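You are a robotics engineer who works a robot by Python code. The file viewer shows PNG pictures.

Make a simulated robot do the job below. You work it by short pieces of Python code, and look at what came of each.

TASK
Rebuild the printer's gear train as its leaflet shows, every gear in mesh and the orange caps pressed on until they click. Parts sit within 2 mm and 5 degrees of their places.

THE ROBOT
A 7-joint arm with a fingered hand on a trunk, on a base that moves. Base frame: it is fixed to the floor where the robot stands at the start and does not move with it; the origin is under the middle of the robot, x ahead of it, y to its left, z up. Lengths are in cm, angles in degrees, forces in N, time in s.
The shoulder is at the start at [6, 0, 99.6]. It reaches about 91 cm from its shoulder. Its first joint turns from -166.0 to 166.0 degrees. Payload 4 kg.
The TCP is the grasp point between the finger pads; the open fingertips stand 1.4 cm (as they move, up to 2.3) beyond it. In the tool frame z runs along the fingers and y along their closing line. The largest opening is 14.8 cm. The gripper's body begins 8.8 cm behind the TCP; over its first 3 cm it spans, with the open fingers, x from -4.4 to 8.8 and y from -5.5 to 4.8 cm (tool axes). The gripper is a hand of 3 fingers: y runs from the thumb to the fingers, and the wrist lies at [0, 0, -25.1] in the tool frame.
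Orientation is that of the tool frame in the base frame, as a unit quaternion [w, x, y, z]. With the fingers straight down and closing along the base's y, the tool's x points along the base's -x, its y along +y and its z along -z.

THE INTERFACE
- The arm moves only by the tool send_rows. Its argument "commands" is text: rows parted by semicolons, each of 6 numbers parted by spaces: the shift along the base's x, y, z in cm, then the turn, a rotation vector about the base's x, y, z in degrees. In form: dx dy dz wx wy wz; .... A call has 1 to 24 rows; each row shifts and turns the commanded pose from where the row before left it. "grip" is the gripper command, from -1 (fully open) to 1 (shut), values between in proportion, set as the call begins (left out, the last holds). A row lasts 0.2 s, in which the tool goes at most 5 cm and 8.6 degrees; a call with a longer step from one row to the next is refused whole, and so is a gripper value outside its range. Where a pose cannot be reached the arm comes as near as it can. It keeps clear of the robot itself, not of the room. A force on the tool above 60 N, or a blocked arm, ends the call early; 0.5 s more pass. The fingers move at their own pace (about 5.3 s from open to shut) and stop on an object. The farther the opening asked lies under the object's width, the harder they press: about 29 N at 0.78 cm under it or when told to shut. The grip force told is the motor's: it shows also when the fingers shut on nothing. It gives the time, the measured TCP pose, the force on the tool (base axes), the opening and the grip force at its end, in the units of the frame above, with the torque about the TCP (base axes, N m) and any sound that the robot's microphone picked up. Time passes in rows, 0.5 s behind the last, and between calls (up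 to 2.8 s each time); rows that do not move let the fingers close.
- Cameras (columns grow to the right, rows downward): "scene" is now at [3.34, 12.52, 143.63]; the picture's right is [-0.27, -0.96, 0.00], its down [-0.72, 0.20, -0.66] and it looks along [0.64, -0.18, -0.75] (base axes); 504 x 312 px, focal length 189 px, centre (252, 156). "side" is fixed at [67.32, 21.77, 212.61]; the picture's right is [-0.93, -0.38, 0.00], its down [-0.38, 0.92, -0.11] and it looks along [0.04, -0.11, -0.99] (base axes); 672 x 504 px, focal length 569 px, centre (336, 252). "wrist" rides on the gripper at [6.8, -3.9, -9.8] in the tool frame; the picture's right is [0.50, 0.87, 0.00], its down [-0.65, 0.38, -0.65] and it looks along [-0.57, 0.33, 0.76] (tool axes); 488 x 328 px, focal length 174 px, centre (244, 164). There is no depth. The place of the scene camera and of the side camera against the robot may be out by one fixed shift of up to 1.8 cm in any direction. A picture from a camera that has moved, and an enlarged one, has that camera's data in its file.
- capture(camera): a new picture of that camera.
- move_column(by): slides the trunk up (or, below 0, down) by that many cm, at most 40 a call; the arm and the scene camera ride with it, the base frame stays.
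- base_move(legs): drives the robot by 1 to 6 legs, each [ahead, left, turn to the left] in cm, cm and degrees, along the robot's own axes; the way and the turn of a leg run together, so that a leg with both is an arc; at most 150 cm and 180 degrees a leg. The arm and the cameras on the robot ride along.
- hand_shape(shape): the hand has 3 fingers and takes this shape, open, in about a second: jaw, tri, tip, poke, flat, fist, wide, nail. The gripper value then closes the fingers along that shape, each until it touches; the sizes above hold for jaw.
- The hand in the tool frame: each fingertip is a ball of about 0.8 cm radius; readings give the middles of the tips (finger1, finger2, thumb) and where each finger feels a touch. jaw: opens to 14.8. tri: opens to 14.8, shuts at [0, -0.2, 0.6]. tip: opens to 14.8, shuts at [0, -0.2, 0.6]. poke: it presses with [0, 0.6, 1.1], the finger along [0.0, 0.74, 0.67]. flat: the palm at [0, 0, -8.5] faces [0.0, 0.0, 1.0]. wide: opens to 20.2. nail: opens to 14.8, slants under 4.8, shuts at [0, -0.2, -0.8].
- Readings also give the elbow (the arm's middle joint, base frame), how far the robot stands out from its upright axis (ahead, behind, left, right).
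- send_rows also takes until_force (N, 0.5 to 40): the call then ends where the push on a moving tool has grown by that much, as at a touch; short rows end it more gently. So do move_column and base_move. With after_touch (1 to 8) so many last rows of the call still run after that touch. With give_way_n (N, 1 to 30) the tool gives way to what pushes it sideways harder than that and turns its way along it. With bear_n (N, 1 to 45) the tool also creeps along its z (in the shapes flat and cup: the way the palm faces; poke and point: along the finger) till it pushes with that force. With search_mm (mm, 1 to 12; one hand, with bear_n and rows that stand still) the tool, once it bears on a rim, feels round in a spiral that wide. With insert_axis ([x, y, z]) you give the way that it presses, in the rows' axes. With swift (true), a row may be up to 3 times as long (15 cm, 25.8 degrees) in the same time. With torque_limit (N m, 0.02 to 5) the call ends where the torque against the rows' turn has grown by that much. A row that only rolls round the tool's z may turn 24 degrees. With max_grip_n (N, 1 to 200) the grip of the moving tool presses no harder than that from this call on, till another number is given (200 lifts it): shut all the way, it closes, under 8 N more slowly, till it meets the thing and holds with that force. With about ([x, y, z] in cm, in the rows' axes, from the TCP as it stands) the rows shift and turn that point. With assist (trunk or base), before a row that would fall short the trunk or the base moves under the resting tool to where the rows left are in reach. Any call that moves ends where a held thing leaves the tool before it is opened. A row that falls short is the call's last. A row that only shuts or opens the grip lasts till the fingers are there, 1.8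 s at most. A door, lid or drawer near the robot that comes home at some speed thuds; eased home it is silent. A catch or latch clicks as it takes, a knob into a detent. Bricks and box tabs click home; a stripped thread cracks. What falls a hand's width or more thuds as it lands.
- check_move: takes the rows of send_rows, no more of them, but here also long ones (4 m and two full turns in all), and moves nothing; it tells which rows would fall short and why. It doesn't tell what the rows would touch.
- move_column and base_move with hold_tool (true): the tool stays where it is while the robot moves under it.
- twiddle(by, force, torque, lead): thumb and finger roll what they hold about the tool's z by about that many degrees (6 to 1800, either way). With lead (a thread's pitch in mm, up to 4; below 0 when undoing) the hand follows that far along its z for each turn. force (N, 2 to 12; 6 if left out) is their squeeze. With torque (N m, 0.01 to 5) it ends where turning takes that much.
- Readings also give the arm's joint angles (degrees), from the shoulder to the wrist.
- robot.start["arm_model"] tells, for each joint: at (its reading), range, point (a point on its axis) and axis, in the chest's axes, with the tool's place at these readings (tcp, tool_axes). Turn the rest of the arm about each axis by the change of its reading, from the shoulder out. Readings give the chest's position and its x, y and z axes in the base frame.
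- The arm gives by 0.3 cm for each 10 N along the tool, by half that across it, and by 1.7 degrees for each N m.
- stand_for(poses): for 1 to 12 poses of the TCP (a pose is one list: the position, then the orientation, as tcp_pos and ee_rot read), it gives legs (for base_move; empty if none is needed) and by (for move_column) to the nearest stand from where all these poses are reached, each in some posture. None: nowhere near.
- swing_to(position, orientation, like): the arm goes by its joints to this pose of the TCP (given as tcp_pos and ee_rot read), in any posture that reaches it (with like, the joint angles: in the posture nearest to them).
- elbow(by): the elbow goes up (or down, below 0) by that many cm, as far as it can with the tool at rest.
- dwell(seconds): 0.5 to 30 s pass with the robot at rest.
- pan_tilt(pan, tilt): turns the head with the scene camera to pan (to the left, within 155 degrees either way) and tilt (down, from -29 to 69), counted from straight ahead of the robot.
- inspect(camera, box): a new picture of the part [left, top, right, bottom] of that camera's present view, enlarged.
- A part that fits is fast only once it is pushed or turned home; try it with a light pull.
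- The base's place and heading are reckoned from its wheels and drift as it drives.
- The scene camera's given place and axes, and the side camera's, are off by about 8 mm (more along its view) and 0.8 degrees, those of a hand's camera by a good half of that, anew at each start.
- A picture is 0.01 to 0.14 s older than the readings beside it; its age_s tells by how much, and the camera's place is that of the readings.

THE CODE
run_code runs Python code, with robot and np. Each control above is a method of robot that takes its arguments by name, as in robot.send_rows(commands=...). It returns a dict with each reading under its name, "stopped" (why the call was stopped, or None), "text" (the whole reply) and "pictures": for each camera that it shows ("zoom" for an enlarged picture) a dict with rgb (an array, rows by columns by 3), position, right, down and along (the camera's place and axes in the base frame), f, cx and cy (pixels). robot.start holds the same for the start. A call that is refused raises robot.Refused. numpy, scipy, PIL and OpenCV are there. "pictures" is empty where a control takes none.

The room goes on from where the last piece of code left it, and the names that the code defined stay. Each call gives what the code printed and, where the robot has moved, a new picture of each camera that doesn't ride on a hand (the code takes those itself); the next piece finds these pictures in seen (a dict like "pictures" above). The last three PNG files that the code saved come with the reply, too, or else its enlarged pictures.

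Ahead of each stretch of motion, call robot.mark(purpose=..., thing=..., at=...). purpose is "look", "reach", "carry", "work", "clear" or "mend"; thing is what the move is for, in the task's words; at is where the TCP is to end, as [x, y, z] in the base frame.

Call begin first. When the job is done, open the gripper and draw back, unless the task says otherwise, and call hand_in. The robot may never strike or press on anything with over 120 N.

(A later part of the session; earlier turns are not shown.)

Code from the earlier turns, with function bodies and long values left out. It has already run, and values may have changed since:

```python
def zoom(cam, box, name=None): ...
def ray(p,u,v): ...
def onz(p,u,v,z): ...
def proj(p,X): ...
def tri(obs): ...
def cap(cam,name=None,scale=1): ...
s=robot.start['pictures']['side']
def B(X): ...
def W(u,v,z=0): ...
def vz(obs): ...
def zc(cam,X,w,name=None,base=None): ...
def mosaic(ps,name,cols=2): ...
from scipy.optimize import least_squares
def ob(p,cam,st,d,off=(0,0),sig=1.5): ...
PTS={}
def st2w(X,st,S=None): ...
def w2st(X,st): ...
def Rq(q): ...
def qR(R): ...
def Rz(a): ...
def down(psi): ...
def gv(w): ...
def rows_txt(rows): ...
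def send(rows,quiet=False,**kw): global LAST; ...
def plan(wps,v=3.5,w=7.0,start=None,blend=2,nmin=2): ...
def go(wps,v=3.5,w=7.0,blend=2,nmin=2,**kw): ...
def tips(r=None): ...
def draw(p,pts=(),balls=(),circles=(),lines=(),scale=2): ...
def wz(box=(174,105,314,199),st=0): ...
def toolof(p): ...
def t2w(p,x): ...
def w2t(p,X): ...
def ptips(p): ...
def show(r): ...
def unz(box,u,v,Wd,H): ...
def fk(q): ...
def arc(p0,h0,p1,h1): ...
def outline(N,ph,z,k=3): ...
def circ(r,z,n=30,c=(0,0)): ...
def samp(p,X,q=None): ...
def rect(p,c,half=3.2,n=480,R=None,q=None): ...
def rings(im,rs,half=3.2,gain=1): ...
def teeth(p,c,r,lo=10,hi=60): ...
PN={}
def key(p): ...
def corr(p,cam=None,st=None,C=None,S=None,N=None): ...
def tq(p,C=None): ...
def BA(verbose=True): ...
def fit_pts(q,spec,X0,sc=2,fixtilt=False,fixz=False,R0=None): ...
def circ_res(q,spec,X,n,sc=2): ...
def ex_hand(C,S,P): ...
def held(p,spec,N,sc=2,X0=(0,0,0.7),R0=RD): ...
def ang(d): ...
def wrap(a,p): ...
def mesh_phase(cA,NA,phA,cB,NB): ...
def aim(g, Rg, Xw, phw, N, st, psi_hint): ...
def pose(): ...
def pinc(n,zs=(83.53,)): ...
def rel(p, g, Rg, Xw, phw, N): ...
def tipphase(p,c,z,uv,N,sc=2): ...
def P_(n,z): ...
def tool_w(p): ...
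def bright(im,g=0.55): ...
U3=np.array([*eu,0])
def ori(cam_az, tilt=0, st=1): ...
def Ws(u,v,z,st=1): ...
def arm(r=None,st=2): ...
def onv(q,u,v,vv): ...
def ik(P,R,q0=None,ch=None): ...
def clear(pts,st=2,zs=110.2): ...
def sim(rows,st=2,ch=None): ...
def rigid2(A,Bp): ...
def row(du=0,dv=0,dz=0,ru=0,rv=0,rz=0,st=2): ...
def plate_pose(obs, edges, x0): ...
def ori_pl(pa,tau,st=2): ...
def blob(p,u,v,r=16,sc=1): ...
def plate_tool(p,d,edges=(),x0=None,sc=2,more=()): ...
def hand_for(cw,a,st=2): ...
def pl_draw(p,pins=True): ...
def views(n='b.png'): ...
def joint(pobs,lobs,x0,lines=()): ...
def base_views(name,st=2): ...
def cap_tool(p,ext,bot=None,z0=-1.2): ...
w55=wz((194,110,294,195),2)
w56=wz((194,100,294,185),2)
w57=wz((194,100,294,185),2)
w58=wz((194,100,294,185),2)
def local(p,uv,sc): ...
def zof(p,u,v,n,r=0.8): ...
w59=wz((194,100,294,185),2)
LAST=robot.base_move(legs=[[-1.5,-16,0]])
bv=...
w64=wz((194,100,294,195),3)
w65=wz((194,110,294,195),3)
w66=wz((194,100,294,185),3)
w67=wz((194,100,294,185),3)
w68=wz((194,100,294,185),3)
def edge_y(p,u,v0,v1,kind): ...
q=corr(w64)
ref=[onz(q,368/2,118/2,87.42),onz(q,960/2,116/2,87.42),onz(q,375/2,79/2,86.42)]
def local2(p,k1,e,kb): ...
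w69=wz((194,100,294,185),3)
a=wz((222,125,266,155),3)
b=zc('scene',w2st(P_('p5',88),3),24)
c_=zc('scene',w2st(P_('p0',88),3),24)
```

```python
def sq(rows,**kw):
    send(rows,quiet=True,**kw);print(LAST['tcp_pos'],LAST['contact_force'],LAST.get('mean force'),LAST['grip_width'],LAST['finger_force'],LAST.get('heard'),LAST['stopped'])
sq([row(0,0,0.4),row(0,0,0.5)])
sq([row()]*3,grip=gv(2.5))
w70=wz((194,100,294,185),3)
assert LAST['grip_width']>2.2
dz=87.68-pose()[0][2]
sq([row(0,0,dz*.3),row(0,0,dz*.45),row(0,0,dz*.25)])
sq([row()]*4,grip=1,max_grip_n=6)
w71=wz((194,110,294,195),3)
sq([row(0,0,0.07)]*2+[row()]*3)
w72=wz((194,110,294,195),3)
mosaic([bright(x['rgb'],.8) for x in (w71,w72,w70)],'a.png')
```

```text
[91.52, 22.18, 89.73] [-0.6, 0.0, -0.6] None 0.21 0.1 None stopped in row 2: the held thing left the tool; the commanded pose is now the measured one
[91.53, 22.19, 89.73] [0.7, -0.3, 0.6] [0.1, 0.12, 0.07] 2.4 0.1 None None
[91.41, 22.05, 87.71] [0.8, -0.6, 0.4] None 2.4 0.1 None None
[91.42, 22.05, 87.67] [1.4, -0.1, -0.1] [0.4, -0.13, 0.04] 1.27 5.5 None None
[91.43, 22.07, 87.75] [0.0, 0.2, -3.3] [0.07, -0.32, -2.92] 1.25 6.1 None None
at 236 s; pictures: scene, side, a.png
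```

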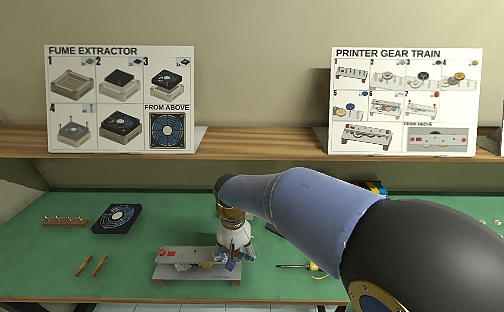

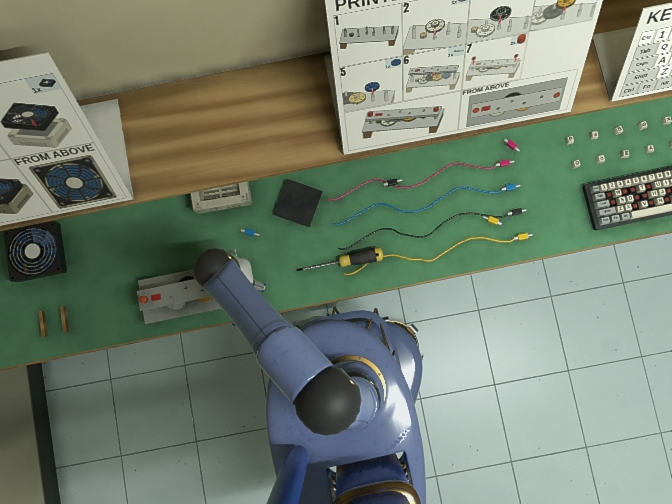

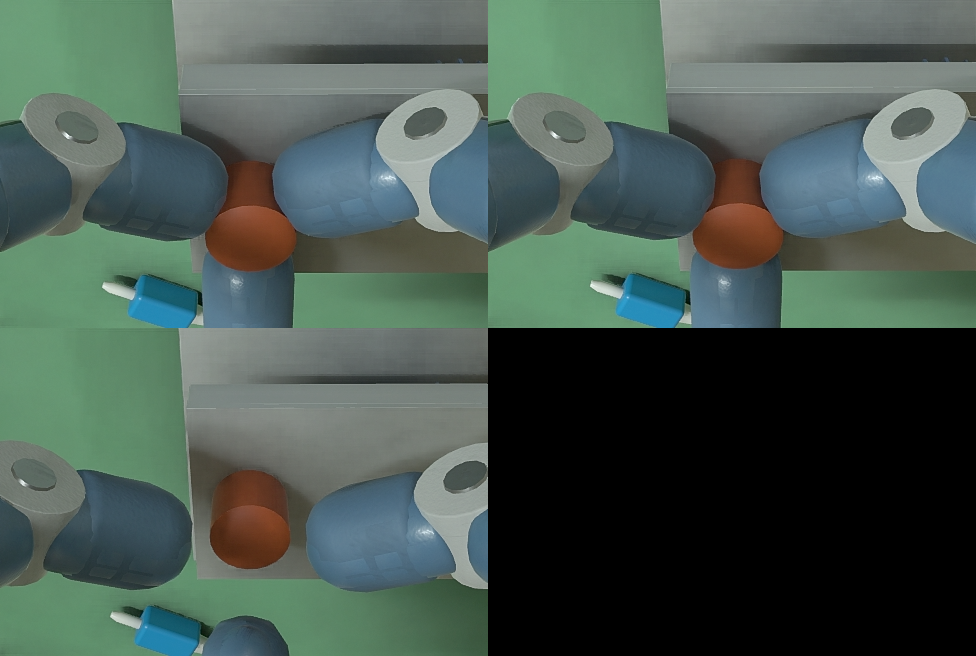

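```python
p,R=pose();E=Ws(38,-8,104,3)
robot.mark(purpose='clear',thing='second orange cap',at=list(E))
sq([row(),row(0,0,0.4),row(0,0,1.3),row(0,0,2.0)],grip=gv(3.2))
go([(p+[0,0,9],None),(E,None)],v=2.0,nmin=18,grip=-1,max_grip_n=200)
if LAST['grip_width']<14: LAST=robot.dwell(seconds=1.0);print(LAST['grip_width'])
f1=zc('scene',w2st(P_('p2',86)-1.2*U3,3),105);f2=zoom('side',[130,250,260,330]);f3=zc('wrist',w2st(P_('p2',86)-1.2*U3,3),190);f4=zc('scene',w2st(P_('p4',86.5),3),50)
mosaic([f1,f4,f2,f3],'a.png')
now=cap('side');d=np.abs(now['rgb'].astype(int)-s['rgb'].astype(int)).max(2);mosaic([now['rgb'],np.repeat(np.clip(d*3,0,255).astype(np.uint8)[...,None],3,2)],'b.png')
```

```text
[91.62, 22.21, 91.54] [-0.2, 0.1, 0.7] None 3.12 0.1 None None
t: 241.9
tcp_pos: [77.42, 13.42, 104.13]
ee_rot: [-0.001, 0.675, 0.738, 0.0]
contact_force: [-0.5, 0.5, -0.2]
torque: [-0.04, 0.01, 0.0]
grip_width: 14.83
finger_force: 0.1
shape: nail
fingertips: [[7.06, 4.01, 0.61], [-7.09, 4.07, 0.6], [-0.01, -8.32, 0.6]]
joint angles: [-24.7, -14.0, -15.6, 108.1, -3.8, 85.4, -49.8]
elbow: [54.56, 36.61, 128.03]
robot x, y, heading: [56.0, 39.96, -54.7]
at 242 s; pictures: scene, side, a.png, b.png
```

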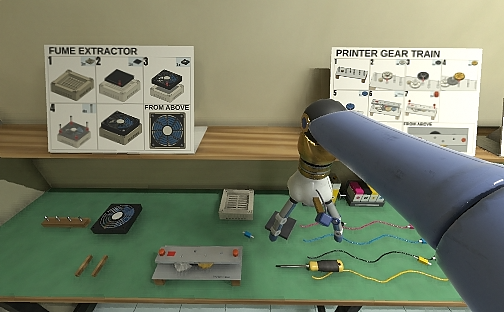

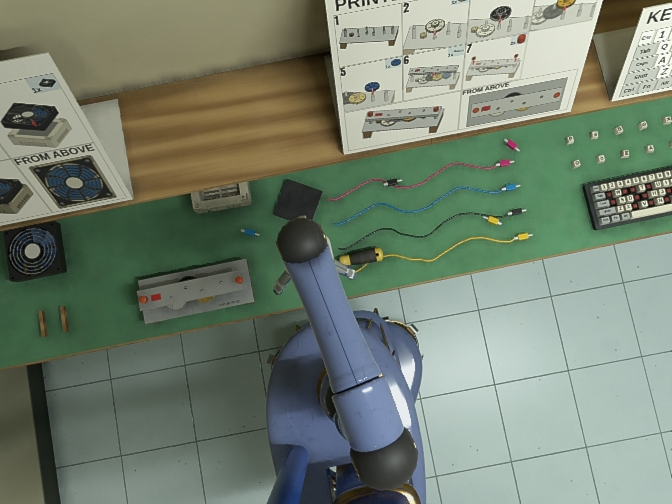

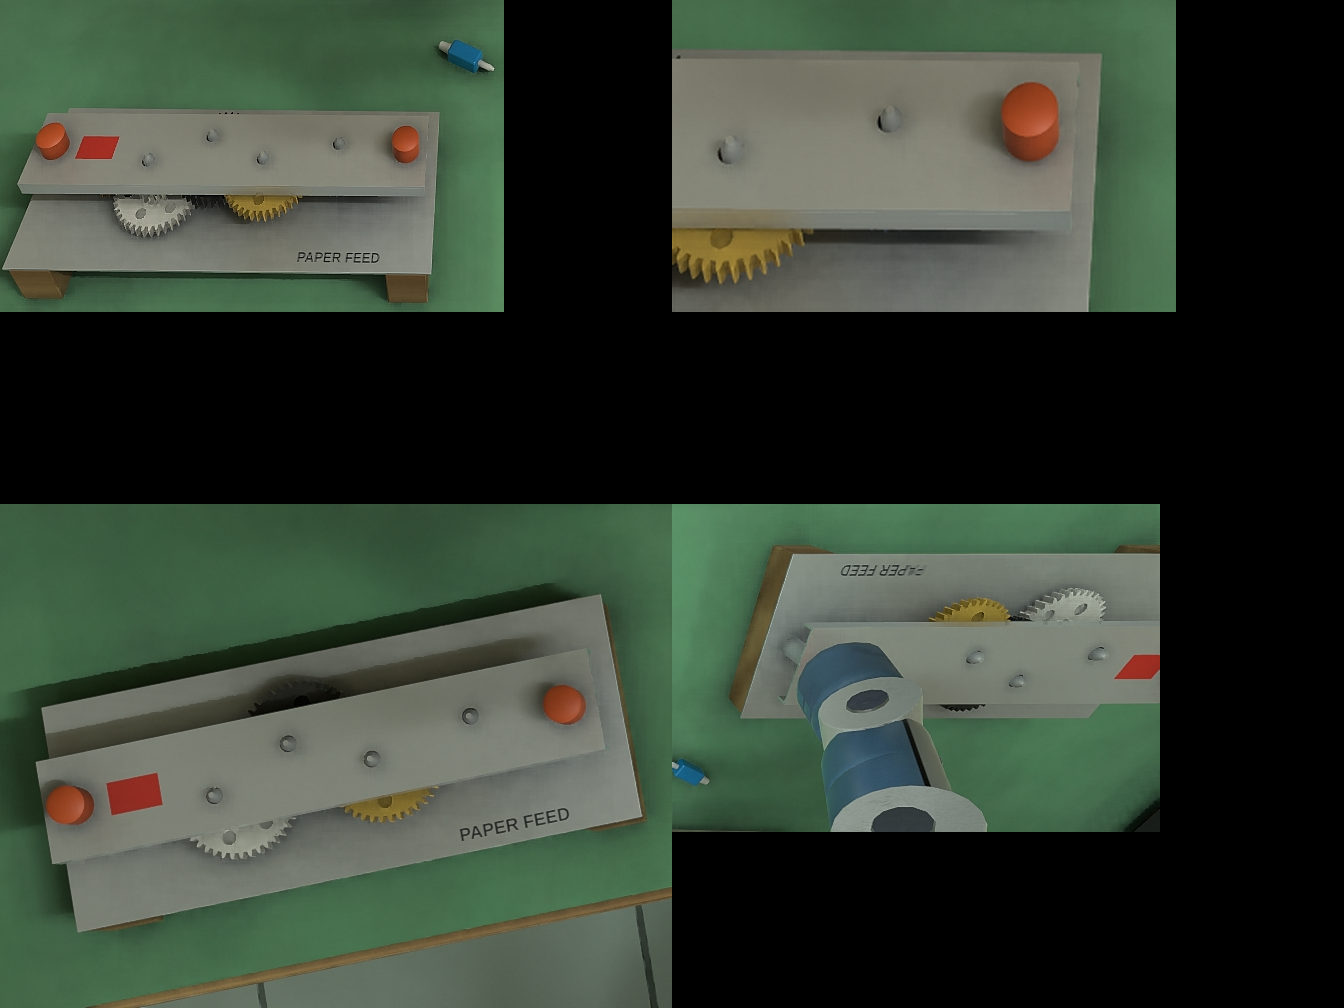

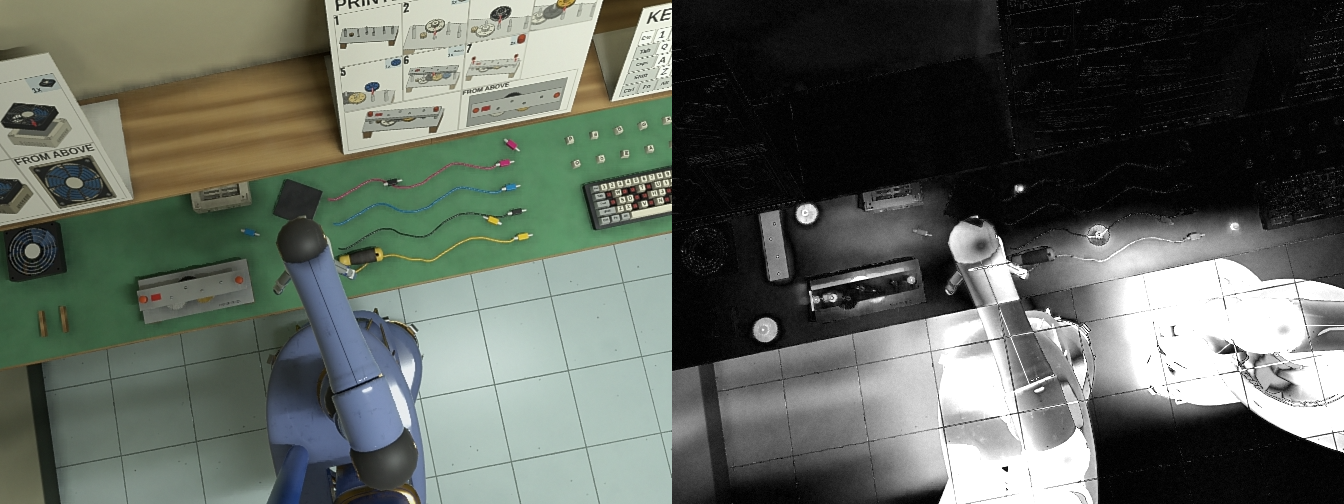

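```python
ob(bv[0],'scene',3,dict(c2=(64,305),c1=(176,37),fk3=(141,45),fk4=(90,163),p1=(305,113),p2=(413.5,72),fc0=(145.5,80)),sig=1.5)
ob(f4,'scene',3,dict(c4=(1102,54),fk2=(1079,62),fk1=(1072,211),p4=(891,109),p3=(730,139),fc5=(1030,109)),(672,0),sig=1.5)
ob(f2,'side',0,dict(fk3=(36,761),fk4=(53,863),fk1=(605,749),fk2=(586,647),fc0=(65,804),fc5=(562.5,704)),(0,504),sig=1)
BA()
for n in ('fk1','fk2','fk3','fk4'): print(n,B(PTS[n]))
print(PTS['fc0']-PTS['p0'],PTS['fc5']-PTS['p5'])
```

```text
rms 0.3365126216243793 {'side': array([-0.21,  0.45,  0.29,  0.44, -0.29,  0.27]), 'scene': array([ 0.29,  0.78, -0.32,  0.38,  0.36, -0.26]), 'wrist': array([-0.07, -0.18, -0.22, -0.03, -0.05,  0.14])} {0: array([0., 0., 0.]), 1: array([-0.49, -0.52, -1.3 ]), 2: array([-0.49, -0.51, -1.26]), 3: array([-0.5 , -0.37, -1.34])}
fk1 [53.31 -7.01 87.43]
fk2 [ 53.34 -11.47  87.31]
fk3 [ 77.14 -11.46  87.36]
fk4 [77.13 -7.05 87.38]
[ 0.07 -0.06  0.33] [-0.    0.03  0.42]
at 242 s; pictures: none, as the robot has not moved
```

Request:
hand_in()

```text
Handed in.
```

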